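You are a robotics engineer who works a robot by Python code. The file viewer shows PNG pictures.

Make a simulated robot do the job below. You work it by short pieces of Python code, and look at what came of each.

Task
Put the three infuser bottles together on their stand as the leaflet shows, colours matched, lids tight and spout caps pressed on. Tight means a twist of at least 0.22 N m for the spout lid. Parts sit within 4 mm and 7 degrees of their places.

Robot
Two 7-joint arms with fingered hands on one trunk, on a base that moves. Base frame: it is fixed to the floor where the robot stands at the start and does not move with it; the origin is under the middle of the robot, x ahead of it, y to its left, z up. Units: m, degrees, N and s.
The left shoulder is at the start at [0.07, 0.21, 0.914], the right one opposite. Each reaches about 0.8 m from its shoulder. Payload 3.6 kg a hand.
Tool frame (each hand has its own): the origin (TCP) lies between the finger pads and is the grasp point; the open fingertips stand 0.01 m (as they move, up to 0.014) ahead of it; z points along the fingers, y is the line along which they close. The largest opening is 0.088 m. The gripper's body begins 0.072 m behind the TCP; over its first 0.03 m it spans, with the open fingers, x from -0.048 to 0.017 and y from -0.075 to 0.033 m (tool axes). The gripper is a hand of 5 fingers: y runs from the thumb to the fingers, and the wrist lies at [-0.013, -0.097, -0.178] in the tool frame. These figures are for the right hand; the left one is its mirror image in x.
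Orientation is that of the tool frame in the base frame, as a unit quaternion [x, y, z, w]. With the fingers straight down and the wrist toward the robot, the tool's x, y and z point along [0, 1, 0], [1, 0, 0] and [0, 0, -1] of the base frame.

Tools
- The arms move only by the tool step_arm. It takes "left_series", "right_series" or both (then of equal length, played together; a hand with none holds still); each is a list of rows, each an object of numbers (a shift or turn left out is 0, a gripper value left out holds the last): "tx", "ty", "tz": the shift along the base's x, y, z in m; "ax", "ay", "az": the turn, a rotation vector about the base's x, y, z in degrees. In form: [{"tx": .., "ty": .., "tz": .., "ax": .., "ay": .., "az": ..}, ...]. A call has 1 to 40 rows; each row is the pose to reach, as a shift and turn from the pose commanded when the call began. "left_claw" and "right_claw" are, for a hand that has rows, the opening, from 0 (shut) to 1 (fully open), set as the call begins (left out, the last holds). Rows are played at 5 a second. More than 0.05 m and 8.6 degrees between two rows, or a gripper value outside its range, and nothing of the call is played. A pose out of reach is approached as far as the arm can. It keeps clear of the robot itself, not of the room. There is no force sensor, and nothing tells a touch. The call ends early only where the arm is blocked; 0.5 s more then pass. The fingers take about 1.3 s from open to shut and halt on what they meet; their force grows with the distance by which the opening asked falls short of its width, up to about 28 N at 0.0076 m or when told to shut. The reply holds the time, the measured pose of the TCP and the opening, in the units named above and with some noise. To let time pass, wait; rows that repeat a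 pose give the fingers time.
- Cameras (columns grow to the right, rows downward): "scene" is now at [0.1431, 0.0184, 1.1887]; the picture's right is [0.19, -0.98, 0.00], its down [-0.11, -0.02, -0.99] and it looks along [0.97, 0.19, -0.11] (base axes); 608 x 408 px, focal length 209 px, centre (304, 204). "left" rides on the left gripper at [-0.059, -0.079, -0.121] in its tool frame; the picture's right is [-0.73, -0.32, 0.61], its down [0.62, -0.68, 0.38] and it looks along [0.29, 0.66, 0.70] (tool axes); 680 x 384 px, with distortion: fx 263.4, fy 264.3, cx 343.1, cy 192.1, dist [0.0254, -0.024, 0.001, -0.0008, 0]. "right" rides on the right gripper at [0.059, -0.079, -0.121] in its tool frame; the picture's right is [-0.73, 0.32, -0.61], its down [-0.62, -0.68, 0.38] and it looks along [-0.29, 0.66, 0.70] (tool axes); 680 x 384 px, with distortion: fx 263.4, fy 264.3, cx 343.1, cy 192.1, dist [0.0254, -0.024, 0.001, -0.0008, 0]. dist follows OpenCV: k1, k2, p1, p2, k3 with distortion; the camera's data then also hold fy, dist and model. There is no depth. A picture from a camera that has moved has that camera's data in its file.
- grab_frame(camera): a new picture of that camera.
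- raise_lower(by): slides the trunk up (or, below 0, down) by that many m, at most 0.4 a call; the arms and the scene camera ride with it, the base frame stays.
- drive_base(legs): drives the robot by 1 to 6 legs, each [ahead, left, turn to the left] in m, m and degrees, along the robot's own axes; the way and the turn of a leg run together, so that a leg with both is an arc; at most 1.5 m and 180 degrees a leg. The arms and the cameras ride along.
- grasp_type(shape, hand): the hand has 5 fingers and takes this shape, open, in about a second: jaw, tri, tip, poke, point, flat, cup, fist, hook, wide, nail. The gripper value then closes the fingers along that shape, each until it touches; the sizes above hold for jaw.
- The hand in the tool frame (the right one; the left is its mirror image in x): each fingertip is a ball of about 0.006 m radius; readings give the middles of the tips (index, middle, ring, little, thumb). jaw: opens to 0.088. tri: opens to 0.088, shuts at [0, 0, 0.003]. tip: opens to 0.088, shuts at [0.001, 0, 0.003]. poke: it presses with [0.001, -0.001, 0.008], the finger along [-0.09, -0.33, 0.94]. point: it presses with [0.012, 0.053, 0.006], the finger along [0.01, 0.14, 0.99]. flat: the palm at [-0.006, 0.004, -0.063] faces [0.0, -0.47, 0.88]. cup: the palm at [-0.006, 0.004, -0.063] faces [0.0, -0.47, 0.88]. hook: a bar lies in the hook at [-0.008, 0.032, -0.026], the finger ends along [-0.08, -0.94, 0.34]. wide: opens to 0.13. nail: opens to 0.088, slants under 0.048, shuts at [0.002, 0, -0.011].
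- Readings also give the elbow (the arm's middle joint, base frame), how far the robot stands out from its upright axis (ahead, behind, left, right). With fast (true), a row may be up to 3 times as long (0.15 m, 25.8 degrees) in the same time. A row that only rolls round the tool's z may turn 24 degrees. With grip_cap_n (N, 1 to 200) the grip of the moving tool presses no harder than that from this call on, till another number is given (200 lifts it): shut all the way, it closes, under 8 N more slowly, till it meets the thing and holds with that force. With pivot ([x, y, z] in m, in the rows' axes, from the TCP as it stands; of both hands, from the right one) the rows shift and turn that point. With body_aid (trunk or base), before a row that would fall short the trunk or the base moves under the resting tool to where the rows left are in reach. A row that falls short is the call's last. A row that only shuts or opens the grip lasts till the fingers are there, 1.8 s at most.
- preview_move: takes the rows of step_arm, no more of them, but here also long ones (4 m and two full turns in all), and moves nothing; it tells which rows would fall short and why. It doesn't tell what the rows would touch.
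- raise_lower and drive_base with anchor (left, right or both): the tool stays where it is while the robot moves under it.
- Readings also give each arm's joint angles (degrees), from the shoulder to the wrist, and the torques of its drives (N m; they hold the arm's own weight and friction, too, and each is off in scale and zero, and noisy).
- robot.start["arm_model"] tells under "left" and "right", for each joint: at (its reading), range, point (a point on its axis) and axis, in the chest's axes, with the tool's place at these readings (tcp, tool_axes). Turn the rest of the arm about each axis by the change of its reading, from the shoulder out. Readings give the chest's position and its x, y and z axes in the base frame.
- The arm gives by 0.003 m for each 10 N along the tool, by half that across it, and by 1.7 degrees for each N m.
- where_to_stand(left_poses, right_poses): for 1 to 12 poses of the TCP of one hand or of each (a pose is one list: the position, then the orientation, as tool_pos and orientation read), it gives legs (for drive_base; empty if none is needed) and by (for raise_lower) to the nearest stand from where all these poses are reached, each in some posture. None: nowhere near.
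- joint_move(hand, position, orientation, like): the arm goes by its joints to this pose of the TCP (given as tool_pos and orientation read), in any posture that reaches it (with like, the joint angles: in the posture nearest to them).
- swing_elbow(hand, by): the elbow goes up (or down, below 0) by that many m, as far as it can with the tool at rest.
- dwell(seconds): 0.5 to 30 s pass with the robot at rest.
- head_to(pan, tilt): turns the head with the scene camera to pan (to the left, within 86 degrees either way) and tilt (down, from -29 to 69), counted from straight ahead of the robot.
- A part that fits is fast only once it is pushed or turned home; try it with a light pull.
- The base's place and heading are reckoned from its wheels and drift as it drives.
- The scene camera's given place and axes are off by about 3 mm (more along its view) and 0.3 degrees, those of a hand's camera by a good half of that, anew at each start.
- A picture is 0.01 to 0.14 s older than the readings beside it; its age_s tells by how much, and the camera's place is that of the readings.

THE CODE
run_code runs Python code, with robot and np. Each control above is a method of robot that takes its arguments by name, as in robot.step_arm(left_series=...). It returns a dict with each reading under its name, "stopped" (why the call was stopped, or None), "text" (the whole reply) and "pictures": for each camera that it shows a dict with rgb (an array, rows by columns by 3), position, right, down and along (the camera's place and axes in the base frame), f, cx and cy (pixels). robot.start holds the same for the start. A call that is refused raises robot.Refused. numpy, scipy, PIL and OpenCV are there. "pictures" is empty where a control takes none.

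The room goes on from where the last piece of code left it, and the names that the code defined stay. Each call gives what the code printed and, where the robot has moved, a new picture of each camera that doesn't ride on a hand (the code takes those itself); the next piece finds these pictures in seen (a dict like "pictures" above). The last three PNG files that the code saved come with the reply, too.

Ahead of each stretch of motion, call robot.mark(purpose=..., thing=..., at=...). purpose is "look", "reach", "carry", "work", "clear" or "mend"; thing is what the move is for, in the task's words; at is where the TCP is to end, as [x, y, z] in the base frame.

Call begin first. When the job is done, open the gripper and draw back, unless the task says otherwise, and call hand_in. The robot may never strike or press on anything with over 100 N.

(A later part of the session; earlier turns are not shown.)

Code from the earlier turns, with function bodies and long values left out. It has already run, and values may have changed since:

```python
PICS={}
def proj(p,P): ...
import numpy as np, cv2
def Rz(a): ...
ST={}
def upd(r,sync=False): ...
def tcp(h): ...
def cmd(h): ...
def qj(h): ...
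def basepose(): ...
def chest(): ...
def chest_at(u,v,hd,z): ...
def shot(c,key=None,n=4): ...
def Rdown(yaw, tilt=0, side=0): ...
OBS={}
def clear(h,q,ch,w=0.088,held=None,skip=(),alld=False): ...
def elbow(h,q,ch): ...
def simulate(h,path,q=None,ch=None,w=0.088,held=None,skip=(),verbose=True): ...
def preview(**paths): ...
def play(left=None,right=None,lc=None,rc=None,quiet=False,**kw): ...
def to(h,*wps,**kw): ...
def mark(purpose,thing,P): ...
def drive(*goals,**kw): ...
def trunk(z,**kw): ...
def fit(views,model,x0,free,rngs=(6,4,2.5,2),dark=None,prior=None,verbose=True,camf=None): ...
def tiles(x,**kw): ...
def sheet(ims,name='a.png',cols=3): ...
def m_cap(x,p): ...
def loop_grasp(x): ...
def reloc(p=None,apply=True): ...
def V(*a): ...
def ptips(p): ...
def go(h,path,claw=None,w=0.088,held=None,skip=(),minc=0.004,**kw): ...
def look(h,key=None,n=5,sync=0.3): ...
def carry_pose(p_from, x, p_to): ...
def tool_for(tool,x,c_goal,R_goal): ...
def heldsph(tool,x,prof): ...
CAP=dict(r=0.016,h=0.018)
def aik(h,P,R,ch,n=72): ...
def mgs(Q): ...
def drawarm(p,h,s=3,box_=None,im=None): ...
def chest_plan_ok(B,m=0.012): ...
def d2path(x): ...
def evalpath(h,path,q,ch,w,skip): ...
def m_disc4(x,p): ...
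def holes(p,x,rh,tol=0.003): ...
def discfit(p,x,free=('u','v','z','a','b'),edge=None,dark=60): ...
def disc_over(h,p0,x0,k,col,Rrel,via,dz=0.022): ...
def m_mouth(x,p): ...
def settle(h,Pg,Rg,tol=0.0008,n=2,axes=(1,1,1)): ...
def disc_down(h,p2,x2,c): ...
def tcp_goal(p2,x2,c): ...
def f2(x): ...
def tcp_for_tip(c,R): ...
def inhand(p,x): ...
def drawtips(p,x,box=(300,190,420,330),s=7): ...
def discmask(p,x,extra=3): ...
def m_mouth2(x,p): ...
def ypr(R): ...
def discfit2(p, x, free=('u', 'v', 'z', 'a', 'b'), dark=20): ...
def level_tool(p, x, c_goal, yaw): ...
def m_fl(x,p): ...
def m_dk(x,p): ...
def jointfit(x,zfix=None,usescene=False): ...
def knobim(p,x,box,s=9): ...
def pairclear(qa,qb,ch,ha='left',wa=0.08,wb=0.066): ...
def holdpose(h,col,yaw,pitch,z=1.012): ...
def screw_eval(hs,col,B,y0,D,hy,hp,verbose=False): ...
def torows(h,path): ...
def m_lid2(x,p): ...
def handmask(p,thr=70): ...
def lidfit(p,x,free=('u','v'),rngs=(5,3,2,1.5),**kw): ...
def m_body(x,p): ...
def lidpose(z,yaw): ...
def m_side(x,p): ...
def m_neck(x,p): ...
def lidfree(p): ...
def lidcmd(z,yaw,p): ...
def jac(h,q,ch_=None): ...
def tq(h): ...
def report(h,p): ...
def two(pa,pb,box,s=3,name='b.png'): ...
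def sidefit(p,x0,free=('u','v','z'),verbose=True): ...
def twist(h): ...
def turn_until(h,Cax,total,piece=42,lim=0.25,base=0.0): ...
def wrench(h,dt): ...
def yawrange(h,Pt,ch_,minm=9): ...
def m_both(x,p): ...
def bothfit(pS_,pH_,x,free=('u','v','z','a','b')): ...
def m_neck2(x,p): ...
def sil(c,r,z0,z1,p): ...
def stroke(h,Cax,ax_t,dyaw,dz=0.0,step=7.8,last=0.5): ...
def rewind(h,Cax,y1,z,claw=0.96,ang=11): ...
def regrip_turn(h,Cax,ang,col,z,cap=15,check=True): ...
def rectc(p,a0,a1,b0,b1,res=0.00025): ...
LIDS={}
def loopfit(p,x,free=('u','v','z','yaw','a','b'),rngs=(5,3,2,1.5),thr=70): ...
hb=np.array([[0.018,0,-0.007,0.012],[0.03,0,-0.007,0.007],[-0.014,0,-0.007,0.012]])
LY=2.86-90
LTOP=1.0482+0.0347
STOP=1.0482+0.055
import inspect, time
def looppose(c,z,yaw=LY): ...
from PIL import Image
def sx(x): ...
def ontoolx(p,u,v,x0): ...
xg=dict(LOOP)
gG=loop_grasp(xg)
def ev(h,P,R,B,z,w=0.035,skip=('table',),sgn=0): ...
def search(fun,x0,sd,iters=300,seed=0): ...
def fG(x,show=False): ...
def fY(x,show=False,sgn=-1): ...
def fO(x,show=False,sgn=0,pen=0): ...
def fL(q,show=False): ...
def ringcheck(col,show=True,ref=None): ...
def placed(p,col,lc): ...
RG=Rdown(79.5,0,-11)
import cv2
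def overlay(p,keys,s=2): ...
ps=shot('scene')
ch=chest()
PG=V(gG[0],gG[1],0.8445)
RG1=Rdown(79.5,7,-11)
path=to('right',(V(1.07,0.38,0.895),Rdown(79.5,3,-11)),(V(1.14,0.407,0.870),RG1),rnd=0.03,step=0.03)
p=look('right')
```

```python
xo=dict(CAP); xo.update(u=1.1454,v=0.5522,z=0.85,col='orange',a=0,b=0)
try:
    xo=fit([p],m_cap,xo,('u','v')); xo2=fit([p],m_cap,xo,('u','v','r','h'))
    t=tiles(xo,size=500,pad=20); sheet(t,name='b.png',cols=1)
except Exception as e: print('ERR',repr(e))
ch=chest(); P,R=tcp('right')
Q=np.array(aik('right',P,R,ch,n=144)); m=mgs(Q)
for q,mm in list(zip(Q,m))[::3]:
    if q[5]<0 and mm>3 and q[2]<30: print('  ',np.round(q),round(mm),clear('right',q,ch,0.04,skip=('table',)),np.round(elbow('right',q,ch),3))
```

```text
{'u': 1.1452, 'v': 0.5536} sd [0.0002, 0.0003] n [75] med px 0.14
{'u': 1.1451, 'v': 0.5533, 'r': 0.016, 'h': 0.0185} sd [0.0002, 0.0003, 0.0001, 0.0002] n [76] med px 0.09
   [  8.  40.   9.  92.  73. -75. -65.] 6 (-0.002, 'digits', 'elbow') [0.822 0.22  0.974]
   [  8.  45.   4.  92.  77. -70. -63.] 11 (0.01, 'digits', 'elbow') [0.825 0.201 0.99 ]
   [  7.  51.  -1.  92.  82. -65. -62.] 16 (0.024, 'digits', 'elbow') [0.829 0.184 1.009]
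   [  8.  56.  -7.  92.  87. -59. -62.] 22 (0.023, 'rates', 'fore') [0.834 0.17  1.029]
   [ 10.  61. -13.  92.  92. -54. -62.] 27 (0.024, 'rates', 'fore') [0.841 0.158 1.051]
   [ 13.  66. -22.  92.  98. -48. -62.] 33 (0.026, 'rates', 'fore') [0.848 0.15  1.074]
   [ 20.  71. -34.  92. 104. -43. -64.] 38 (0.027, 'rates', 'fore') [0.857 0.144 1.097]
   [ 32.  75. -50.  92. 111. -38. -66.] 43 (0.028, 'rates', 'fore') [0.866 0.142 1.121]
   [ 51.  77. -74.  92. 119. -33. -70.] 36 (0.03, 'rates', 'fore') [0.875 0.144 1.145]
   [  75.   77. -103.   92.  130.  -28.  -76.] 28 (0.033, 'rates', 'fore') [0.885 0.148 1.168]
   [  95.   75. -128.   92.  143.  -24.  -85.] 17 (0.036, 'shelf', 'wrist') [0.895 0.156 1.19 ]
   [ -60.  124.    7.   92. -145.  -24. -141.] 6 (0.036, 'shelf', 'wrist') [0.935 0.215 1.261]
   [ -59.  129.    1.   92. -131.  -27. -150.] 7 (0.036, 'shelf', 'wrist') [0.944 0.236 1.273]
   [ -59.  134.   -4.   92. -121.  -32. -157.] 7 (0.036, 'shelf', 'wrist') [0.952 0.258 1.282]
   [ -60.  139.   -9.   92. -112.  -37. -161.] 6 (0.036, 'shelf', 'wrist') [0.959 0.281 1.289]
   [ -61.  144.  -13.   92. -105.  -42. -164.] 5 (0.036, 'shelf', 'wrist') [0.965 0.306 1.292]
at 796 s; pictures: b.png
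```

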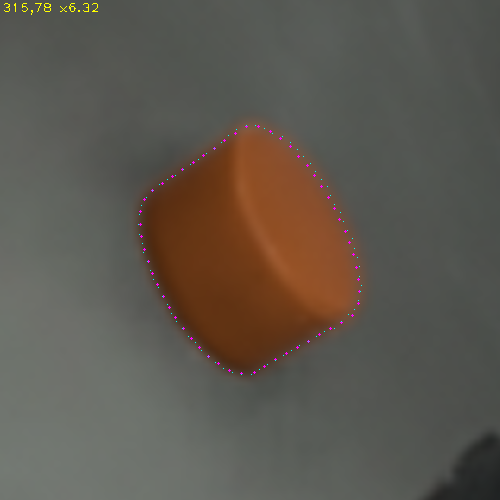

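```python
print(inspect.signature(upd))
r=upd(robot.swing_elbow(hand='right',by=-0.145))
print(r['text'][:200] if r else None)
print(qj('right'),np.round(elbow('right',qj('right'),chest()),3),tcp('right')[0],cmd('right')[0],chest()[0])
path=to('right',(V(1.19,0.409,0.864),RG1),(V(gG[0]-0.003,gG[1],0.862),RG1),step=0.025)
simulate('right',path,w=0.044,skip=('table',))
```

```text
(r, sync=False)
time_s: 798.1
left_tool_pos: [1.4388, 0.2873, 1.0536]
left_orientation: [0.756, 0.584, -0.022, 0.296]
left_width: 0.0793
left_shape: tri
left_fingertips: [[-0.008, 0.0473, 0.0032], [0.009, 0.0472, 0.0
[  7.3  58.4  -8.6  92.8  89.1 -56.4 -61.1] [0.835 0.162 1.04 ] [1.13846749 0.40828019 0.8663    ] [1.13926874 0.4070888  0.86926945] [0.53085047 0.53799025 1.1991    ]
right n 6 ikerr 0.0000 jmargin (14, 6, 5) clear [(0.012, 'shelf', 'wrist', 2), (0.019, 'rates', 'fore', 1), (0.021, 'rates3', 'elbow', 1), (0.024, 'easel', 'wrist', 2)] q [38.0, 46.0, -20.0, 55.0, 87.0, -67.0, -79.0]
at 798 s; pictures: scene
```

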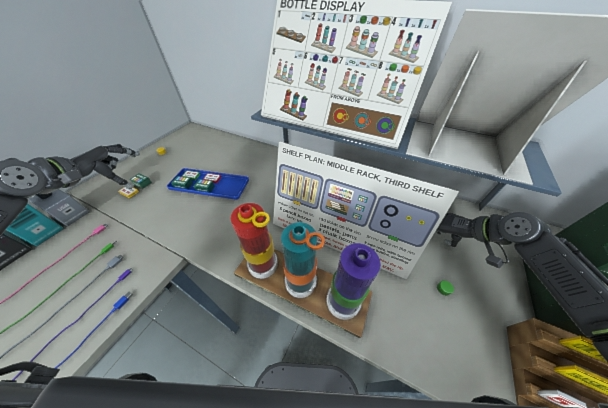

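```python
tq0=tq('right')
r=play(right=path)
print(tq('right')-tq0)
print(np.round(elbow('right',qj('right'),chest()),3),clear('right',qj('right'),chest(),0.044,skip=('table',)),chest()[0])
p=look('right'); print(np.round(ptips(p),4))
Image.fromarray(p['rgb']).resize((1360,768),Image.LANCZOS).save('a.png')
xG=loopfit(p,xg,free=('u','v','yaw'),rngs=(8,5,3,2,1.5))
xG2=loopfit(p,xG,free=('u','v','yaw','R1','R2','r1','r2'))
t=tiles(xG,size=700,pad=30); sheet(t,name='b.png',cols=1)
```

```text
right at [1.2434 0.406  0.8603] err mm [-0.7 -1.1 -1.7] deg [ 0.   0.1 -0.1] w 0.0422 q [38.0, 45.0, -18.0, 56.0, 86.0, -67.0, -79.0]
[ 4.87 -2.49 -2.36  0.22  0.13 -0.02 -0.09]
[0.914 0.251 1.04 ] (0.014, 'shelf', 'wrist') [0.53134959 0.53819243 1.1991    ]
[[1.2469 0.4322 0.8736]
 [1.2431 0.399  0.9006]
 [1.2553 0.3916 0.9097]
 [1.2625 0.3891 0.917 ]
 [1.2382 0.3773 0.8675]]
{'u': 1.2652, 'v': 0.4088, 'yaw': 171.7372} sd [0.0018, 0.0129, 23.8321] n [96] med px 0.17
{'u': 1.2656, 'v': 0.4117, 'yaw': 177.2461, 'R1': -7.0214, 'R2': 0.0169, 'r1': 0.0114, 'r2': 0.0115} sd [0.0006, 0.0119, 21.8237, 0.0, 0.001, 0.0, 0.0007] n [93] med px 0.11
at 800 s; pictures: scene, a.png, b.png
```

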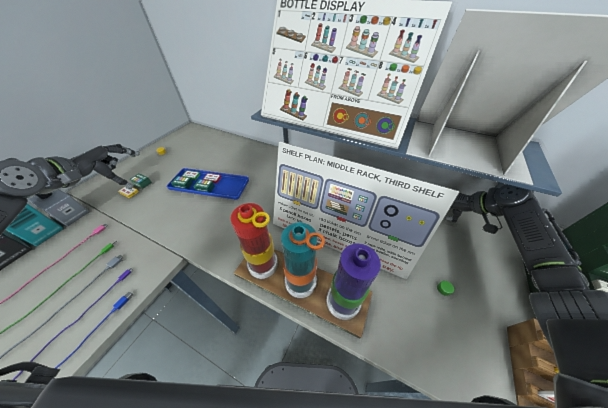

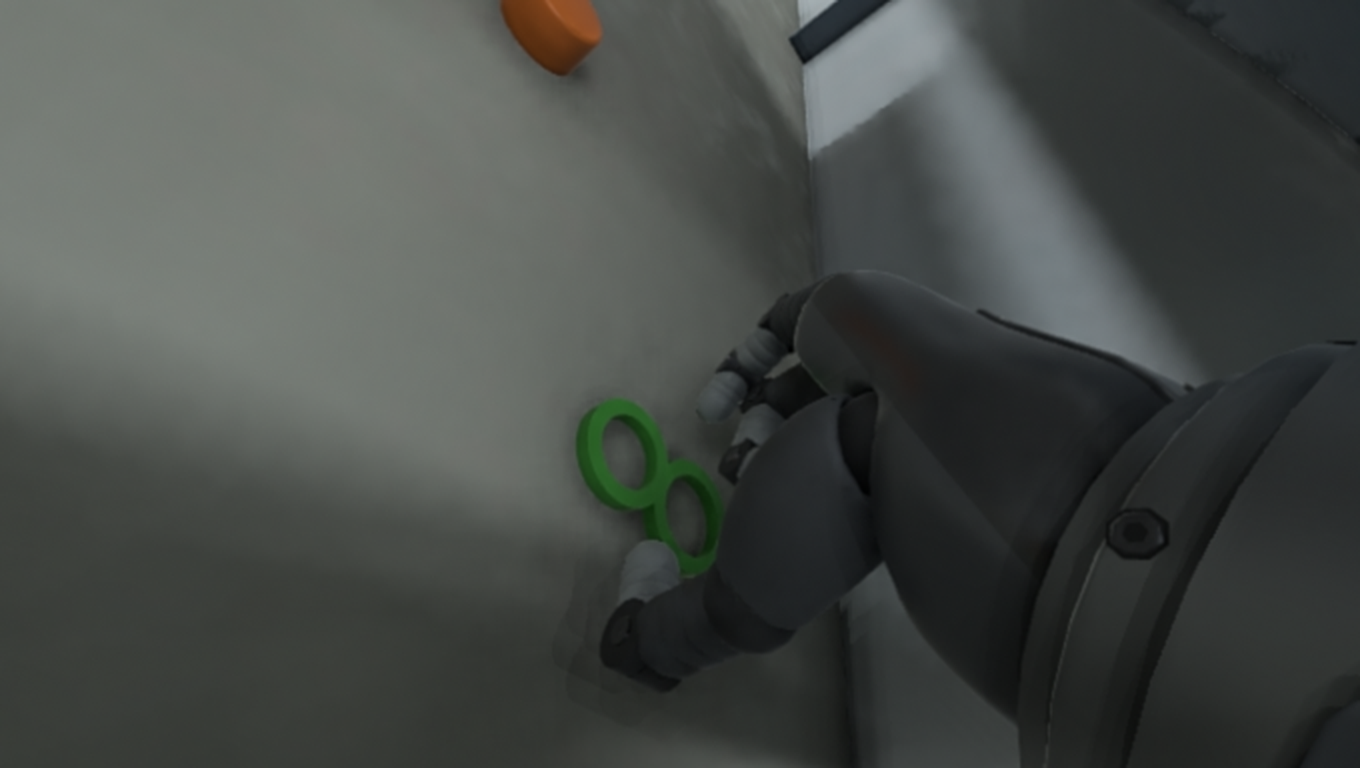

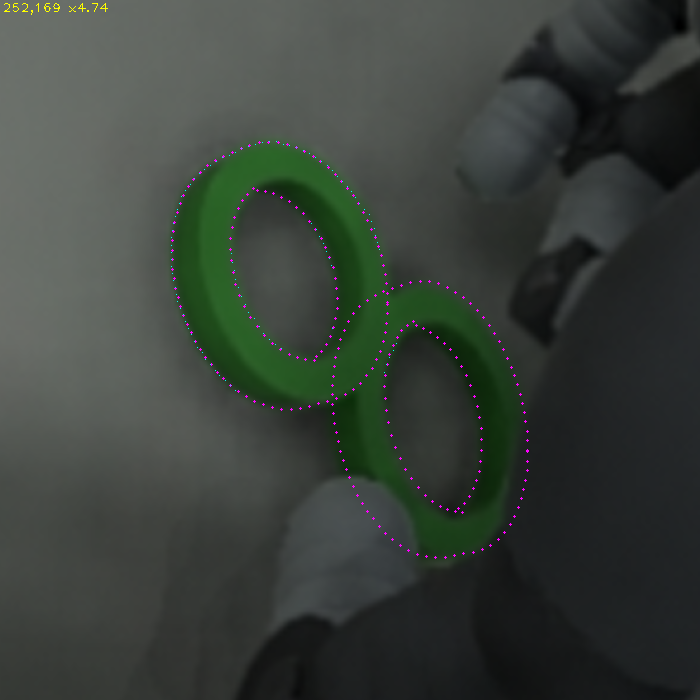

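```python
x0=dict(sx(xG)); x0.update(yaw=168,v=0.407)
xG=loopfit(p,x0,free=('u','v','yaw'),thr=25)
xG2=loopfit(p,xG,free=('u','v','yaw','R1','R2','r1','r2'),thr=25)
t=tiles(xG,size=700,pad=30); sheet(t,name='b.png',cols=1)
print(loop_grasp(xG),p['tool'][0])
```

```text
{'u': 1.265, 'v': 0.4078, 'yaw': 169.855} sd [0.0001, 0.0001, 0.2053] n [281] med px 0.20
{'u': 1.2651, 'v': 0.4077, 'yaw': 169.6887, 'R1': 0.0182, 'R2': 0.0166, 'r1': 0.013, 'r2': 0.0113} sd [0.0001, 0.0001, 0.1964, 0.0001, 0.0001, 0.0001, 0.0001] n [283] med px 0.14
[1.24849694 0.41074744 0.85      ] [1.24536109 0.40598455 0.86061746]
at 800 s; pictures: b.png
```

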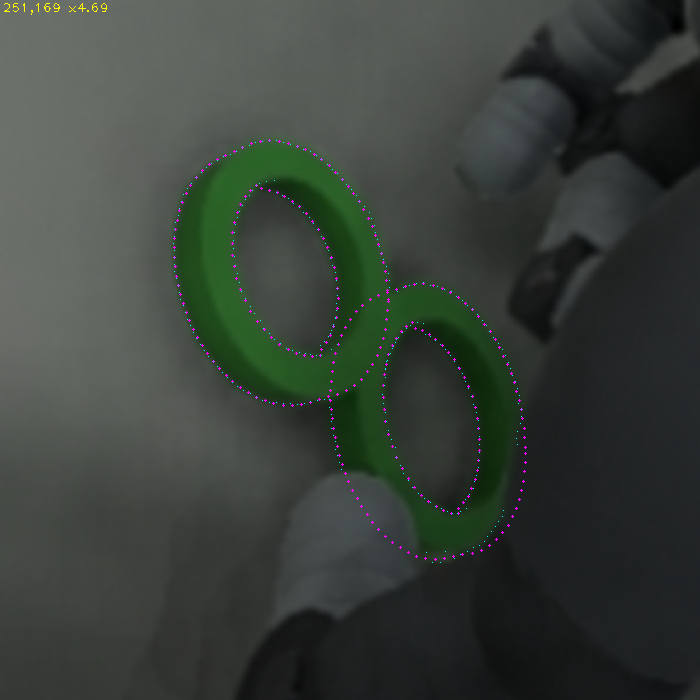

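```python
RG=Rdown(xG['yaw']-90,0,-8)
g=loop_grasp(xG); off=RG@V(0.0013,0,-0.0103)
PG=V(g[0]-off[0],g[1]-off[1],0.845)
path=to('right',(PG+V(0,0,0.012),Rdown(xG['yaw']-90,3,-9.5)),(PG+V(0,0,0.006),RG),n=4)
r=go('right',path,claw=0.42,w=0.04,skip=('table',))
print(np.round(elbow('right',qj('right'),chest()),3),clear('right',qj('right'),chest(),0.044,skip=('table',)),chest()[0])
p=look('right'); xG=loopfit(p,dict(sx(xG)),free=('u','v','yaw'),thr=25); g=loop_grasp(xG)
tp=ptips(p)[[0,4]]; print(np.round(tp,4),'waist - tips mid',np.round(1000*(g[:2]-tp.mean(0)[:2]),1))
t=tiles(xG,size=700,pad=30); sheet(t,name='b.png',cols=1)
```

```text
right n 4 ikerr 0.0000 jmargin (12, 6, 3) clear [(0.01, 'shelf', 'wrist', 1), (0.021, 'easel', 'wrist', 1), (0.038, 'rates', 'elbow', 0), (0.054, 'rates3', 'elbow', 0)] q [46.0, 43.0, -27.0, 48.0, 82.0, -69.0, -76.0]
right at [1.2498 0.4099 0.8503] err mm [-1.4 -0.3 -0.7] deg [ 0.1 -0.1 -0.3] w 0.0366 q [45.0, 42.0, -24.0, 49.0, 80.0, -70.0, -76.0]
[0.932 0.274 1.051] (0.01, 'shelf', 'wrist') [0.5312888  0.53868872 1.1994    ]
{'u': 1.2632, 'v': 0.4084, 'yaw': 169.7097} sd [0.0001, 0.0001, 0.1839] n [251] med px 0.17
[[1.2525 0.4339 0.8602]
 [1.2435 0.3871 0.8602]] waist - tips mid [-1.3  0.9]
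at 801 s; pictures: scene, b.png
```

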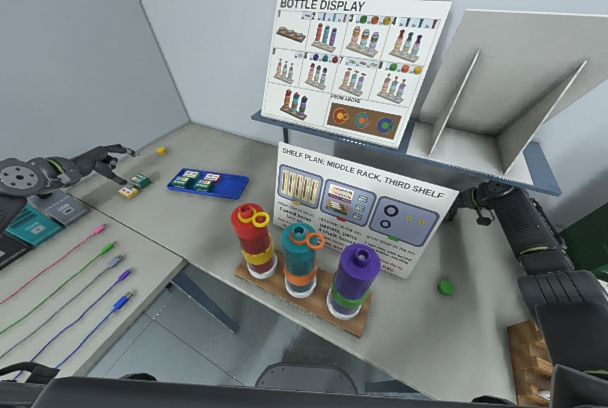

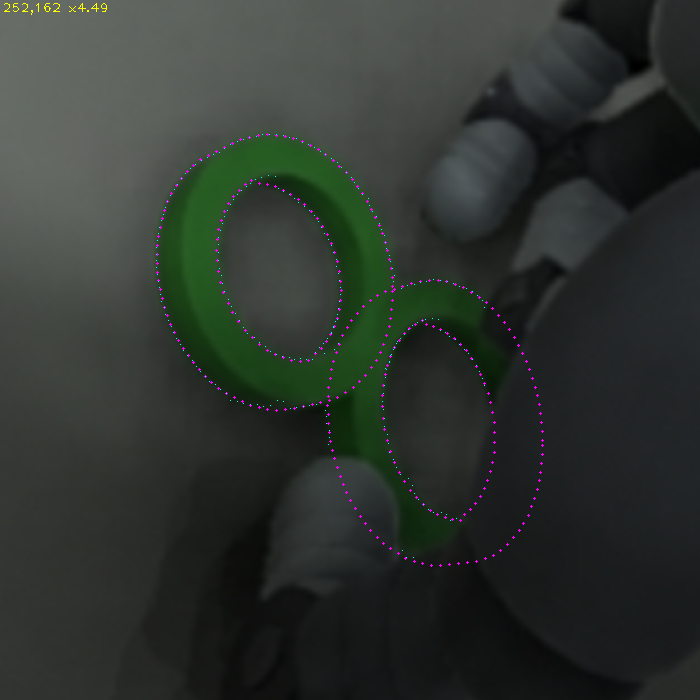

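```python
Pc,Rc=cmd('right')
Pd=Pc+V(-0.0008,0.0006,-0.0053)
r=play(right=[(Pd,Rc)])
r=play(right=[(Pd,Rc),(Pd,Rc),(Pd,Rc)],rc=0.0,grip_cap_n=5)
print(ST['right_width'])
p=look('right'); print(ST['right_width'], np.round(ptips(p)[[0,4]],4))
```

```text
right at [1.2507 0.4091 0.8453] err mm [ 0.6 -1.9  0.1] deg [ 0.2 -0.1 -0.2] w 0.0372 q [45.0, 42.0, -24.0, 48.0, 80.0, -69.0, -77.0]
right at [1.2492 0.412  0.8463] err mm [-0.9  1.   1.1] deg [ 0.2 -0.1 -0.2] w 0.0194 q [44.0, 42.0, -24.0, 49.0, 80.0, -69.0, -76.0]
0.0194
0.0194 [[1.2494 0.4265 0.8578]
 [1.244  0.3945 0.8577]]
at 803 s; pictures: scene
```

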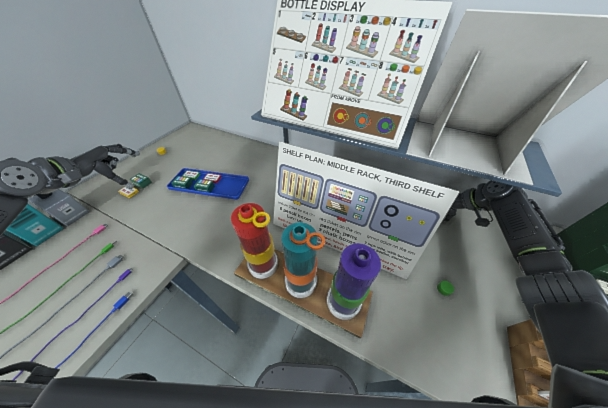

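```python
mark('carry','green loop',V(0.86,0.40,0.845))
Pc,Rc=cmd('right')
yw=ypr(Rc)[0]
path=[(Pc+V(0,0,0.004),Rc),(Pc+V(-0.002,0,0.008),Rdown(yw,1.5,-8.5))]
r=go('right',path,w=0.02,skip=('table',))
p=look('right'); print(ST['right_width'])
x0=dict(sx(xG)); x0['z']=p['tool'][0][2]+0.0045; x0['u']+=-0.002
xH=loopfit(p,x0,thr=25); pH=p; print(inhand(p,xH))
t=tiles(xH,size=700,pad=30); sheet(t,name='b.png',cols=1)
```

```text
right n 2 ikerr 0.0000 jmargin (12, 6, 0) clear [(0.01, 'shelf', 'wrist', 1), (0.021, 'easel', 'wrist', 1), (0.051, 'rates', 'elbow', 1), (0.058, 'wall', 'curl', 0)] q [44.0, 43.0, -25.0, 50.0, 82.0, -69.0, -76.0]
right at [1.249  0.4098 0.8521] err mm [ 0.9 -1.3 -1.6] deg [-0.1 -0.   0.4] w 0.0174 q [43.0, 43.0, -23.0, 51.0, 81.0, -70.0, -76.0]
0.0174
{'u': 1.2624, 'v': 0.408, 'z': 0.8603, 'yaw': 170.3437, 'a': -1.0597, 'b': -6.3265} sd [0.0003, 0.0003, 0.0004, 0.4516, 0.5349, 0.5608] n [187] med px 0.21
(array([-15.1,  -1.1,  -3.2]), array([-0.038,  0.023, -0.999]))
at 804 s; pictures: scene, b.png
```

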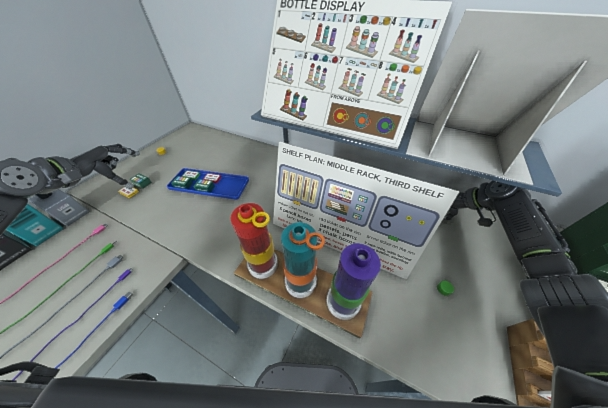

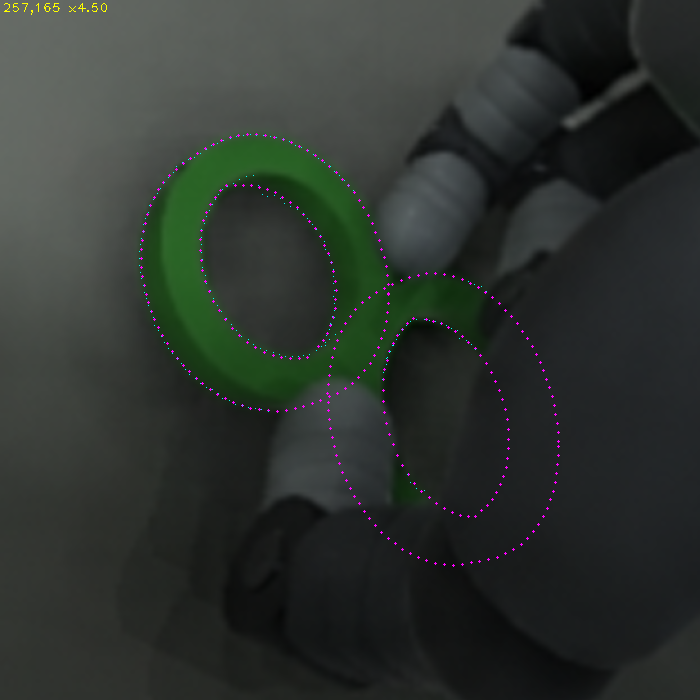

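```python
xH=sx(xH)
Bc=tuple(basepose())
for z in (1.2,1.3,1.39):
  for P in [(0.82,0.40),(0.88,0.38),(0.92,0.36)]:
    out=[]
    for yaw in (130,145,160,175,190):
        r=ev('right',V(P[0],P[1],0.846),Rdown(yaw),Bc,z,w=0.035,sgn=-1)
        out.append((yaw,int(r[0]),r[3]) if yaw in (160,175) else (yaw,int(r[0])))
    print(z,P,out)
for B in [(0.38,0.6,0),(0.36,0.52,0),(0.40,0.55,-10)]:
  for P in [(0.82,0.40),(0.88,0.38)]:
    out=[]
    for yaw in (-50,-35,-20,-5):
        r=ev('right',V(P[0],P[1],0.846),Rdown(yaw),B,1.39,w=0.035,sgn=-1); out.append((yaw,int(r[0])))
    r=ev('right',V(0.8345,0.571,1.08),Rdown(3),B,1.39,w=0.035,sgn=-1,skip=('pbot','pspout'));r2=ev('right',V(0.8345,0.571,1.125),Rdown(3),B,1.39,w=0.035,sgn=-1,skip=('pbot','pspout'))
    print(B,P,out,'place',int(r[0]),int(r2[0]),r2[3])
```

```text
1.2 (0.82, 0.4) [(130, 17), (145, 19), (160, 19, [69, 82, -109, 133, 99, -61, -96]), (175, 15, [83, 75, -124, 132, 100, -65, -103]), (190, 12)]
1.2 (0.88, 0.38) [(130, 28), (145, 19), (160, 14, [81, 81, -118, 122, 109, -66, -108]), (175, 11, [91, 75, -128, 121, 108, -70, -116]), (190, 8)]
1.2 (0.92, 0.36) [(130, 26), (145, 15), (160, 11, [88, 80, -123, 113, 114, -70, -116]), (175, 8, [-58, 136, 1, 113, 146, -47, -149]), (190, 6)]
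1.3 (0.82, 0.4) [(130, 33), (145, 35), (160, 31, [56, 70, -112, 117, 96, -49, -103]), (175, 25, [66, 65, -122, 117, 95, -54, -109]), (190, 19)]
1.3 (0.88, 0.38) [(130, 35), (145, 31), (160, 26, [63, 70, -114, 107, 107, -54, -115]), (175, 22, [71, 65, -123, 107, 105, -59, -122]), (190, 17)]
1.3 (0.92, 0.36) [(130, 26), (145, 26), (160, 20, [67, 70, -116, 99, 114, -58, -124]), (175, 17, [74, 65, -124, 99, 111, -62, -131]), (190, 16)]
1.39 (0.82, 0.4) [(130, 35), (145, 35), (160, 35, [42, 60, -106, 99, 98, -44, -112]), (175, 31, [49, 55, -114, 98, 96, -49, -118]), (190, 26)]
1.39 (0.88, 0.38) [(130, 35), (145, 35), (160, 31, [53, 58, -115, 89, 114, -47, -127]), (175, 26, [53, 55, -114, 88, 106, -54, -131]), (190, 18)]
1.39 (0.92, 0.36) [(130, 26), (145, 26), (160, 20, [55, 57, -116, 80, 122, -52, -136]), (175, 17, [60, 53, -123, 80, 117, -55, -141]), (190, 16)]
(0.38, 0.6, 0) (0.82, 0.4) [(-50, 10), (-35, 18), (-20, 19), (-5, 31)] place 16 16 [110, 18, -128, 122, 49, -64, 116]
(0.38, 0.6, 0) (0.88, 0.38) [(-50, 14), (-35, 19), (-20, 28), (-5, 35)] place 16 16 [110, 18, -128, 122, 49, -64, 116]
(0.36, 0.52, 0) (0.82, 0.4) [(-50, 9), (-35, 12), (-20, 18), (-5, 25)] place 18 20 [110, 3, -126, 107, 58, -61, 116]
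(0.36, 0.52, 0) (0.88, 0.38) [(-50, 15), (-35, 18), (-20, 23), (-5, 34)] place 18 20 [110, 3, -126, 107, 58, -61, 116]
(0.4, 0.55, -10) (0.82, 0.4) [(-50, 9), (-35, 10), (-20, 18), (-5, 28)] place 19 21 [111, -4, -125, 111, 57, -60, 117]
(0.4, 0.55, -10) (0.88, 0.38) [(-50, 15), (-35, 18), (-20, 25), (-5, 35)] place 19 21 [111, -4, -125, 111, 57, -60, 117]
at 804 s; pictures: none, as the robot has not moved
```

```python
RG1=Rdown(79.5,7,-10)
path=to('right',(V(1.215,0.41,0.861),RG1),(V(1.15,0.407,0.866),RG1),(V(1.09,0.392,0.89),Rdown(82,3,-5)),(V(1.03,0.375,0.915),Rdown(90,0,0)),rnd=0.02,step=0.03)
hbG=heldsph(pH['tool'],xH,np.array([[0.018,0],[0.018,0.0045]]))
q=simulate('right',path,w=0.02,held=hbG,skip=('table',))
print(preview(right=path)['text'][:30])
```

```text
right n 9 ikerr 0.0000 jmargin (13, 6, 0) clear [(0.011, 'shelf', 'wrist', 0), (0.018, 'rates', 'fore', 2), (0.02, 'rates3', 'elbow', 2), (0.022, 'easel', 'wrist', 0)] q [-20.0, 74.0, 12.0, 111.0, 103.0, -64.0, -56.0]
preview: every row is in reach
right fingertips at the last pose, as now bent (base frame): [[1.017, -0.45, 0.924], [1.012, -0.468, 0.96], [1.02, -0.479, 0.966], [1.026, -0.486, 0.97], [0.996, -0.472, 0.925]]
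every row is in reach
right fi
at 804 s; pictures: scene
```

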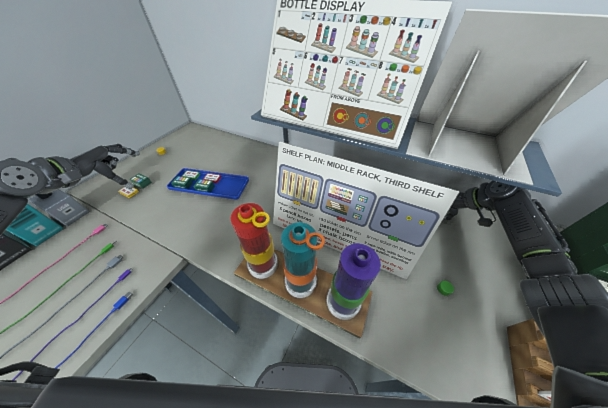

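```python
r=play(right=path)
print(clear('right',qj('right'),chest(),0.02),[clear('right',qj('right'),chest_at(*basepose(),z),0.02) for z in (1.25,1.3,1.39)])
p=look('right'); x=loopfit(p,carry_pose(pH['tool'],xH,p['tool']),thr=35); print(inhand(p,x), ST['right_width'])
t=tiles(x,size=600,pad=30); sheet(t,name='b.png',cols=1)
```

```text
right at [1.0292 0.3738 0.914 ] err mm [-0.8 -1.2 -1. ] deg [-0.2 -0.1 -0.1] w 0.0164 q [-20.0, 73.0, 12.0, 110.0, 102.0, -65.0, -56.0]
(0.038, 'board', 'fing') [(0.04, 'board', 'fing'), (0.041, 'board', 'fing'), (0.055, 'board', 'curl')]
{'u': 1.0471, 'v': 0.3754, 'z': 0.9176, 'yaw': -180.5067, 'a': -2.3005, 'b': -3.9467} sd [0.0001, 0.0003, 0.0004, 0.3791, 0.4277, 0.4982] n [191] med px 0.13
(array([-15.4,  -0.8,  -3.6]), array([ 0.067,  0.038, -0.997])) 0.0164
at 806 s; pictures: scene, b.png
```

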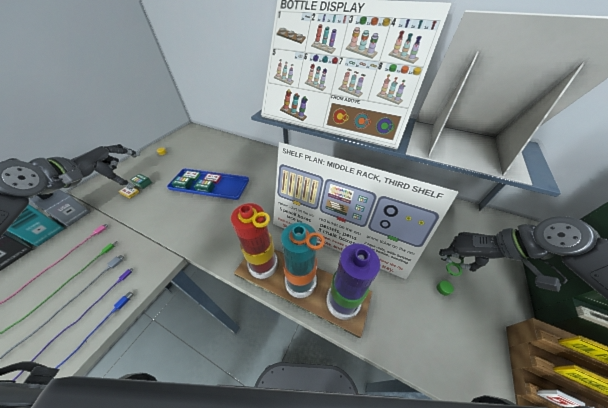

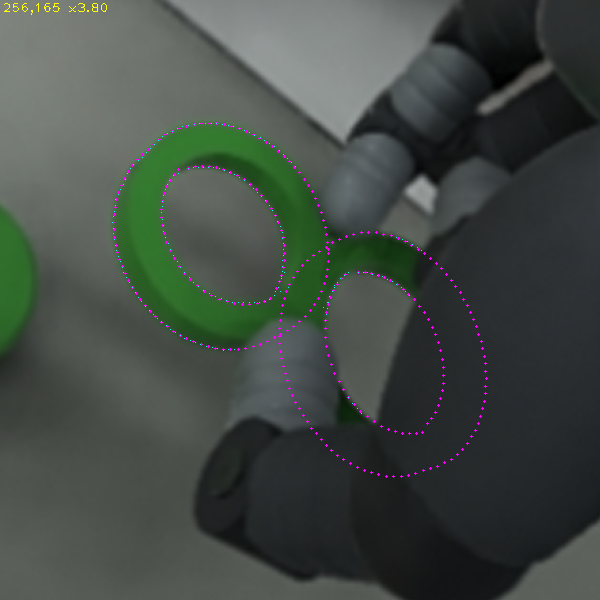

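```python
pH,xH=p,sx(x)
r=trunk(1.39)
p=look('right'); x=loopfit(p,carry_pose(pH['tool'],xH,p['tool']),thr=35); print(inhand(p,x), ST['right_width']); pH,xH=p,sx(x)
PS=V(0.86,0.40,0.846); YS=165
path=to('right',(V(0.93,0.385,0.98),Rdown(135)),(PS+V(0,0,0.03),Rdown(YS)),(PS+V(0,0,0.008),Rdown(YS)),rnd=0.03,step=0.035)
q=simulate('right',path,w=0.02,held=hbG,skip=('table',))
print(preview(right=path)['text'][:30])
```

```text
chest z 1.3854
{'u': 1.0451, 'v': 0.3744, 'z': 1.1051, 'yaw': 180.6602, 'a': -0.9088, 'b': -4.6749} sd [0.0001, 0.0003, 0.0004, 0.3479, 0.4326, 0.5155] n [197] med px 0.13
(array([-15.1,  -1.1,  -4.4]), array([ 0.082,  0.012, -0.997])) 0.0168
right n 13 ikerr 0.0000 jmargin (6, 6, 10) clear [(0.034, 'board', 'curl', 1), (0.076, 'easel', 'wrist', 0), (0.077, 'digits', 'cam', 12), (0.078, 'stand', 'curl', 12)] q [11.0, 55.0, -55.0, 94.0, 84.0, -73.0, -118.0]
preview: every row is in reach
right fingertips at the last pose, as now bent (base frame): [[0.894, -0.314, 0.866], [0.91, -0.324, 0.901], [0.923, -0.319, 0.908], [0.931, -0.315, 0.912], [0.91, -0.34, 0.867]]
every row is in reach
right fi
at 809 s; pictures: scene
```

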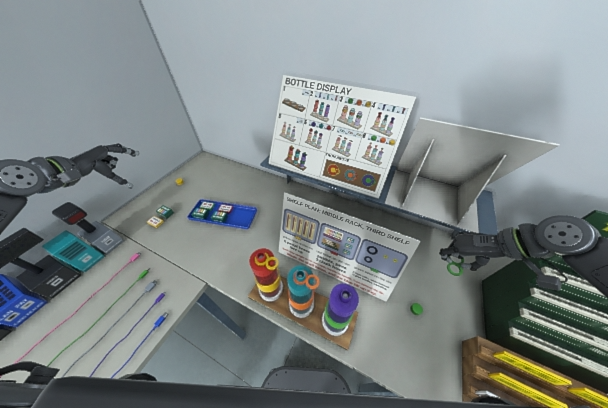

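```python
Pl,Rl=tool_for(pH['tool'],xH,V(0.864,0.415,0.8515),Rz(YS+90))
print(Pl,ypr(Rl))
path=to('right',(V(0.93,0.385,0.98),Rdown(135)),(Pl+V(0,0,0.03),Rl),(Pl+V(0,0,0.002),Rl),rnd=0.03,step=0.035)
t=preview(right=path)['text']
if t.startswith('every'):
    mark('carry','green loop (to turn it round)',Pl)
    r=go('right',path,w=0.02,held=hbG,skip=('table',))
    p=look('right'); x=loopfit(p,carry_pose(pH['tool'],xH,p['tool']),thr=35); print(inhand(p,x), ST['right_width'],np.round(ptips(p)[[0,4]],4)); pH,xH=p,sx(x)
    t=tiles(x,size=600,pad=30); sheet(t,name='b.png',cols=1)
```

```text
[0.85873437 0.40050205 0.84840669] [164.3   0.7   4.7]
preview: every row is in reach
right fingertips at the last pose, as now bent (base frame): [[0.894, -0.313, 0.862], [0.913, -0.322, 0.896], [0.926, -0.316, 0.902], [0.935, -0.313, 0.905], [0.91, -0.339, 0.863]]
right n 13 ikerr 0.0000 jmargin (4, 6, 10) clear [(0.033, 'board', 'wrist', 12), (0.071, 'stand', 'curl', 12), (0.076, 'easel', 'wrist', 0), (0.079, 'gcap', 'thumb', 12)] q [16.0, 54.0, -61.0, 92.0, 84.0, -74.0, -114.0]
right at [0.8577 0.4    0.8534] err mm [-1.  -0.5  3. ] deg [0.3 0.2 0.1] w 0.0168 q [19.0, 55.0, -66.0, 92.0, 86.0, -71.0, -114.0]
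{'u': 0.8632, 'v': 0.4138, 'z': 0.856, 'yaw': -105.0527, 'a': 1.8459, 'b': 1.1241} sd [0.0002, 0.0002, 0.0004, 0.4039, 0.591, 0.4659] n [195] med px 0.16
(array([-15.1,  -1.2,  -4.4]), array([ 0.106, -0.012, -0.994])) 0.0168 [[0.8447 0.4013 0.8629]
 [0.8745 0.3935 0.8632]]
at 812 s; pictures: scene, b.png
```

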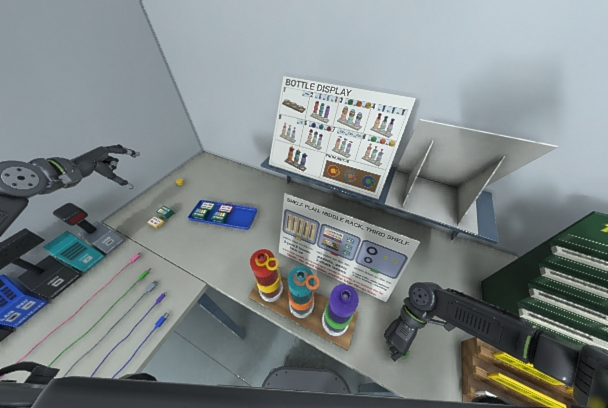

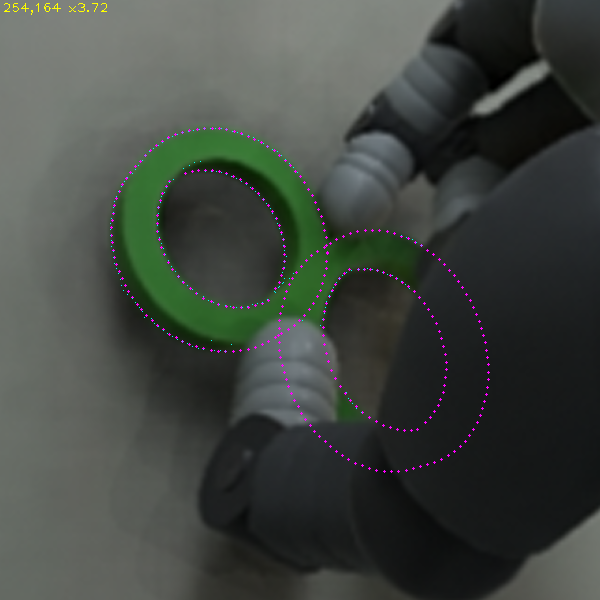

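```python
Pc,Rc=cmd('right')
Pd=Pc+V(0,0,-0.0045)
r=play(right=[(Pd,Rc)])
mark('clear','green loop',V(0.88,0.37,0.94))
r=play(right=[(Pd,Rc)],rc=0.40)
path=to('right',(Pd+V(0,0,0.03),Rc),(V(0.89,0.37,0.94),Rdown(95)),rnd=0.015,ang=8.0)
r=go('right',path,w=0.035,skip=('table',))
p=look('right')
x0=dict(xH); x0.update(z=0.85,a=0,b=0)
xG=loopfit(p,x0,free=('u','v','yaw'),thr=35,rngs=(8,5,3,2,1.5))
t=tiles(xG,size=600,pad=30); sheet(t,name='b.png',cols=1)
```

```text
right at [0.8571 0.4005 0.8493] err mm [-1.4  0.3  2.7] deg [ 0.2  0.2 -0. ] w 0.0161 q [19.0, 54.0, -66.0, 91.0, 86.0, -71.0, -114.0]
right at [0.8571 0.4005 0.8493] err mm [-1.4  0.3  2.7] deg [ 0.2  0.1 -0. ] w 0.0361 q [19.0, 54.0, -66.0, 91.0, 86.0, -71.0, -114.0]
right n 11 ikerr 0.0000 jmargin (9, 6, 0) clear [(0.038, 'board', 'wrist', 0), (0.079, 'stand', 'curl', 0), (0.083, 'gcap', 'thumb', 0), (0.089, 'sockpurple', 'curl', 0)] q [2.0, 85.0, -59.0, 115.0, 110.0, -18.0, -78.0]
right at [0.8891 0.3696 0.9416] err mm [-0.9 -0.4  1.6] deg [-0.1 -0.2  0.2] w 0.0361 q [1.0, 86.0, -58.0, 116.0, 112.0, -17.0, -80.0]
{'u': 0.864, 'v': 0.4149, 'yaw': -107.0213} sd [0.0001, 0.0001, 0.233] n [248] med px 0.15
at 817 s; pictures: scene, b.png
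```

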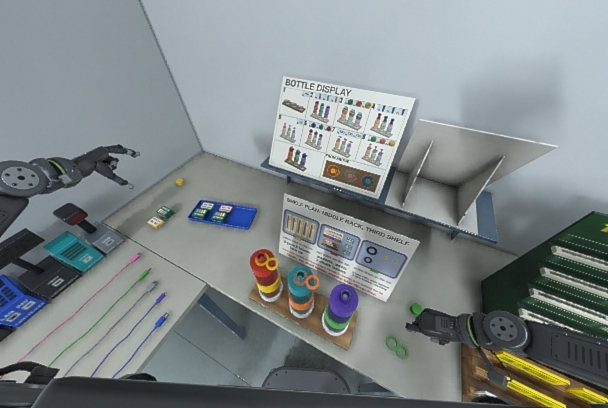

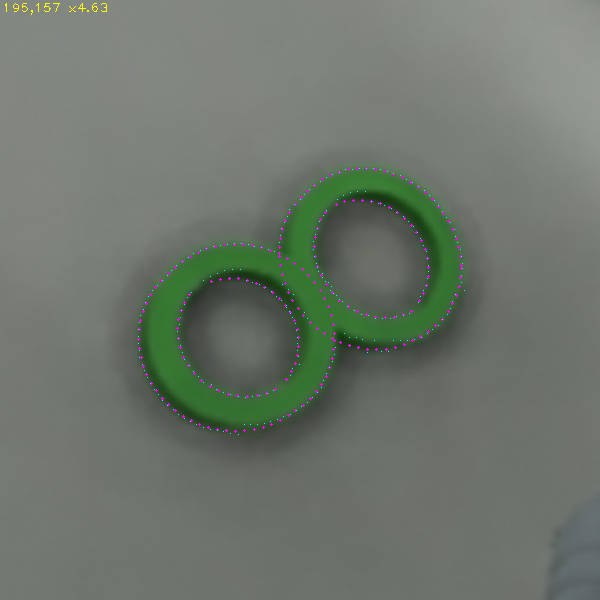

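```python
A2=(0.38,0.55,0); Bc=np.array(basepose()); zc=chest()[0][2]
for s in np.linspace(0,1,6):
    c=chest_at(*(Bc+(np.array(A2)-Bc)*s),zc); print(clear('right',qj('right'),c,0.036),clear('left',qj('left'),c,0.08))
print(ev('right',V(0.9916,0.3658,0.86),Rdown(60),A2,1.39,skip=('table','gcap')))
r=drive(A2); print(reloc()); print(basepose(),tcp('right')[0],ypr(tcp('right')[1]))
```

```text
(0.087, 'board', 'curl') (0.186, 'CHEST', 'upper')
(0.089, 'digits', 'thumb') (0.186, 'CHEST', 'upper')
(0.075, 'digits2', 'thumb') (0.186, 'CHEST', 'upper')
(0.071, 'digits2', 'tip') (0.186, 'CHEST', 'upper')
(0.092, 'digits2', 'curl') (0.186, 'CHEST', 'upper')
(0.123, 'digits2', 'curl') (0.186, 'CHEST', 'upper')
(-99, None, None, None)
base [ 0.375  0.552 -0.047]
drift [ 0.0024 -0.0005 -0.077 ] n 223 med 0.04
[ 0.00238637 -0.00046621 -0.07695924]
[ 0.37750746  0.55188799 -0.12394885] [0.63452935 0.2473637  0.9413    ] [70.   0.1 -0.2]
at 820 s; pictures: scene
```

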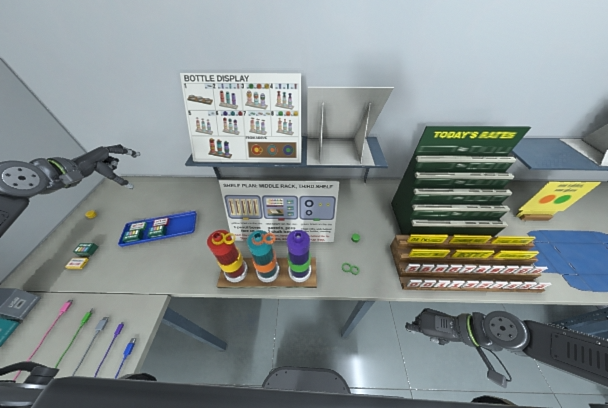

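```python
g=loop_grasp(xG); Rg=Rdown(xG['yaw']+90); Pg=V(g[0],g[1],0.8445)
path=to('right',(V(0.79,0.36,0.93),Rdown(10)),(Pg+V(0,0,0.03),Rg),rnd=0.04,ang=8.0)
t=preview(right=path)['text']
if t.startswith('every'):
    mark('reach','green loop',Pg)
    r=go('right',path,claw=0.40,w=0.036,skip=('table',))
    p=look('right'); xG=loopfit(p,dict(sx(xG)),free=('u','v','yaw'),thr=35,rngs=(8,5,3,2,1.5))
    print(loop_grasp(xG),p['tool'][0],cmd('right')[0])
    t=tiles(xG,size=600,pad=30); sheet(t,name='b.png',cols=1)
```

```text
preview: every row is in reach
right fingertips at the last pose, as now bent (base frame): [[0.913, -0.344, 0.884], [0.893, -0.325, 0.914], [0.88, -0.329, 0.92], [0.87, -0.333, 0.926], [0.89, -0.302, 0.886]]
right n 12 ikerr 0.0000 jmargin (17, 6, 11) clear [(0.05, 'psl', 'cam', 11), (0.051, 'pbot', 'cam', 11), (0.052, 'CHEST', 'upper', 11), (0.081, 'gcap', 'fing', 11)] q [8.0, 17.0, -35.0, 89.0, -12.0, -64.0, 57.0]
right at [0.8583 0.398  0.8767] err mm [-0.8 -0.8  2.2] deg [-0.3  0.2  0.2] w 0.0361 q [7.0, 16.0, -32.0, 90.0, -13.0, -64.0, 55.0]
{'u': 0.8627, 'v': 0.4134, 'yaw': -107.046} sd [0.0001, 0.0001, 0.219] n [271] med px 0.22
[0.85777596 0.3973351  0.85      ] [0.85786061 0.39879608 0.8778493 ] [0.85873639 0.39882304 0.87550479]
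at 823 s; pictures: scene, b.png
```

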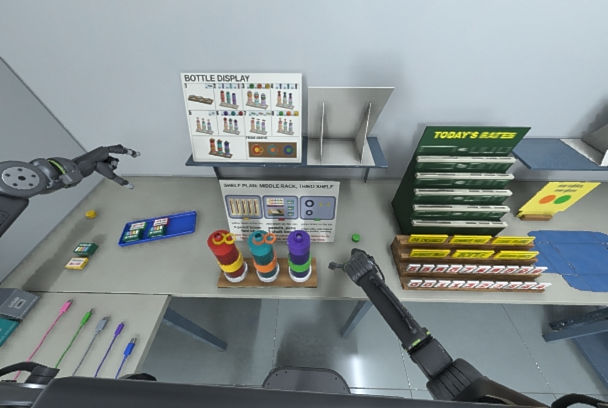

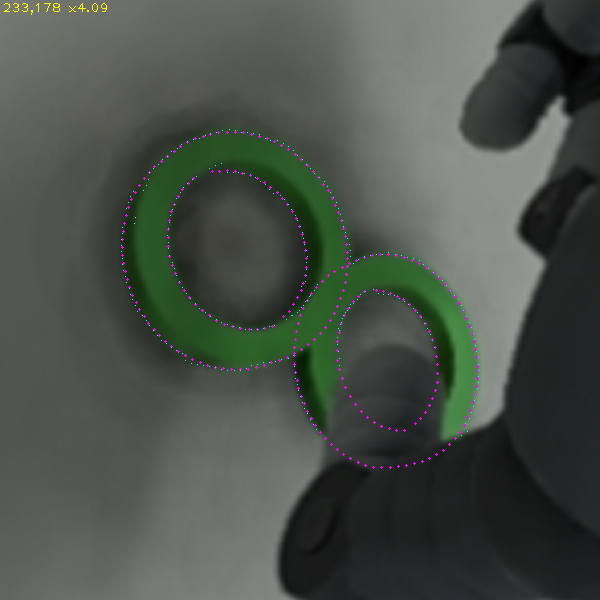

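```python
g=loop_grasp(xG); Rg=Rdown(xG['yaw']+90); Pg=V(g[0]+0.0005,g[1]-0.0006,0.8445)
r=play(right=[(Pg+V(0,0,z),Rg) for z in (0.02,0.011,0.005)])
p=look('right'); xG=loopfit(p,dict(sx(xG)),free=('u','v','yaw'),thr=35); g=loop_grasp(xG)
tp=ptips(p)[[0,4]]; print(np.round(tp,4),'waist - tips mid',np.round(1000*(g[:2]-tp.mean(0)[:2]),1),p['tool'][0],cmd('right')[0])
```

```text
right at [0.8577 0.3964 0.8492] err mm [-0.6 -0.4 -0.3] deg [ 0.1 -0.2 -0.2] w 0.0361 q [7.0, 15.0, -32.0, 84.0, -15.0, -59.0, 58.0]
{'u': 0.8649, 'v': 0.4145, 'yaw': -107.1556} sd [0.0001, 0.0001, 0.2276] n [189] med px 0.22
[[0.8823 0.392  0.8594]
 [0.8368 0.4054 0.8612]] waist - tips mid [ 0.3 -0.2] [0.85950619 0.39771893 0.84928445] [0.85864503 0.39703025 0.84943534]
at 824 s; pictures: scene
```

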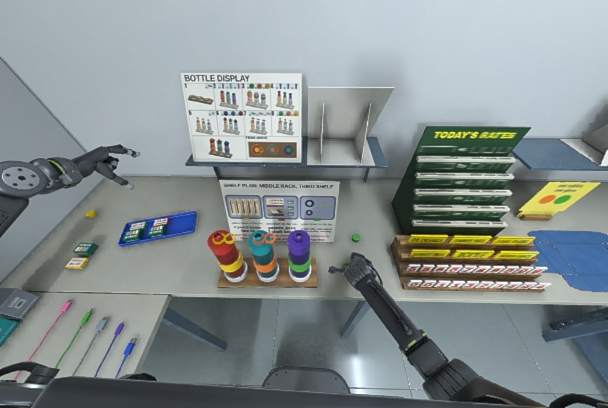

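```python
Pc,Rc=cmd('right')
Pd=V(Pc[0],Pc[1],0.8445)
r=play(right=[(Pd,Rc)])
r=play(right=[(Pd,Rc)],rc=0.0,grip_cap_n=5)
mark('carry','green loop',V(0.8345,0.571,1.08))
r=play(right=[(Pd+V(0,0,0.008*i),Rc) for i in (1,2,3)])
p=look('right')
x0=dict(sx(xG)); x0['z']=p['tool'][0][2]+0.005
xH=sx(loopfit(p,x0,thr=35)); pH=p
print(inhand(p,xH))
C=np.array([0.8345,0.5884])
P1,R1=looppose(C,STOP+0.008); P2,R2=looppose(C,LTOP+0.003)
P0,R0=cmd('right')
path=to('right',(V(0.85,0.41,1.0),Rdown(0)),(V(0.84,0.47,1.13),R1),(V(0.836,0.555,1.13),R1),(P1,R1),rnd=0.04)
simulate('right',path+[(P2,R2)],w=0.02,held=hb,skip=('pspout',))
print(preview(right=path+[(P2,R2)])['text'][:600])
```

```text
right at [0.8574 0.3957 0.8448] err mm [-1.3 -1.4  0.3] deg [ 0.  -0.1 -0.1] w 0.0364 q [7.0, 14.0, -33.0, 83.0, -15.0, -58.0, 58.0]
right at [0.8591 0.3969 0.8447] err mm [ 0.5 -0.1  0.2] deg [ 0.  -0.1 -0.1] w 0.0199 q [7.0, 14.0, -33.0, 83.0, -15.0, -58.0, 58.0]
right at [0.8588 0.3975 0.8667] err mm [ 0.2  0.4 -1.8] deg [-0.   0.1 -0.1] w 0.0182 q [7.0, 15.0, -32.0, 88.0, -14.0, -62.0, 56.0]
{'u': 0.8636, 'v': 0.4146, 'z': 0.8729, 'yaw': -107.72, 'a': -0.6091, 'b': 0.5868} sd [0.0002, 0.0002, 0.0004, 0.3367, 0.4357, 0.3731] n [217] med px 0.14
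(array([18. , -0.6, -4.3]), array([ 0.013,  0.006, -1.   ]))
right n 12 ikerr 0.0000 jmargin (0, 6, 4) clear [(-0.008, 'pbot', 'held', 11), (0.053, 'CHEST', 'upper', 0), (0.06, 'psl', 'cam', 0), (0.063, 'table', 'curl', 0)] q [91.0, 15.0, -117.0, 112.0, 42.0, -73.0, 110.0]
preview: every row is in reach
right fingertips at the last pose, as now bent (base frame): [[1.015, -0.192, 1.09], [0.995, -0.188, 1.128], [0.985, -0.197, 1.133], [0.977, -0.204, 1.138], [0.991, -0.172, 1.091]]
every row is in reach
right fingertips at the last pose, as now bent (base frame): [[1.015, -0.192, 1.09], [0.995, -0.188, 1.128], [0.985, -0.197, 1.133], [0.977, -0.204, 1.138], [0.991, -0.172, 1.091]]
at 827 s; pictures: scene
```

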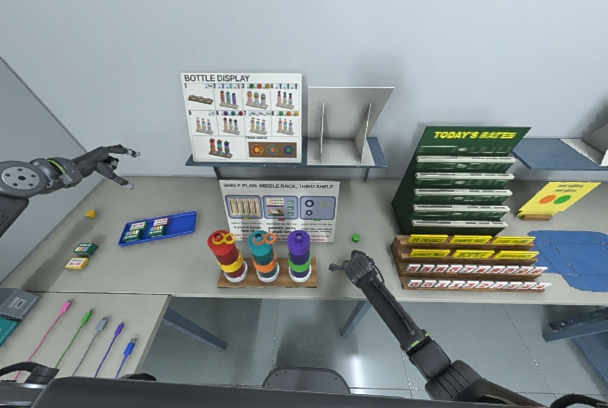

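```python
r=play(right=path)
print(r['stopped'],chest()[0])
def ringcheck(col,show=True,ref=None,thr=35):
    p=look('right')
    x=carry_pose(pH['tool'],xH,p['tool'])
    x2=loopfit(p,x,free=('u','v','yaw'),thr=thr)
    xl=lidfit(p,dict(sx(LIDS[col])),free=('u','v'))
    if ref: lidfit(p,dict(sx(LIDS[ref])),free=('u','v'))
    print('loop z',round(x['z'],4),'lid-loop mm',np.round([1000*(xl['u']-x2['u']),1000*(xl['v']-x2['v'])],1),'yaw err',round(x2['yaw']-LY,1),'tips z',np.round(ptips(p)[[0,4],2]-0.006,4),'tool-cmd',np.round(1000*(p['tool'][0]-cmd('right')[0]),1))
    if show:
        ims=[]
        for xx in (xl,x2):
            t=tiles(xx,size=600); ims+= t if isinstance(t,list) else [t]
        sheet(ims,cols=2)
    return p,x2,xl
p,x2,xl=ringcheck('purple',ref='teal')
```

```text
right at [0.8362 0.5704 1.1052] err mm [ 0.1 -0.1 -1.5] deg [ 0.   0.1 -0.1] w 0.0174 q [92.0, 17.0, -111.0, 115.0, 44.0, -77.0, 107.0]
None [0.38139415 0.55173422 1.3863    ]
{'u': 0.8348, 'v': 0.5894, 'yaw': -85.9647} sd [0.0001, 0.0001, 0.311] n [209] med px 0.34
{'u': 0.8347, 'v': 0.5882} sd [0.0, 0.0] n [306] med px 0.23
{'u': 0.8279, 'v': 0.7027} sd [0.0, 0.0] n [595] med px 0.24
loop z 1.1099 lid-loop mm [-0.1 -1.2] yaw err 1.2 tips z [1.1103 1.1107] tool-cmd [ 0.6  0.2 -1. ]
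at 830 s; pictures: scene, a.png
```

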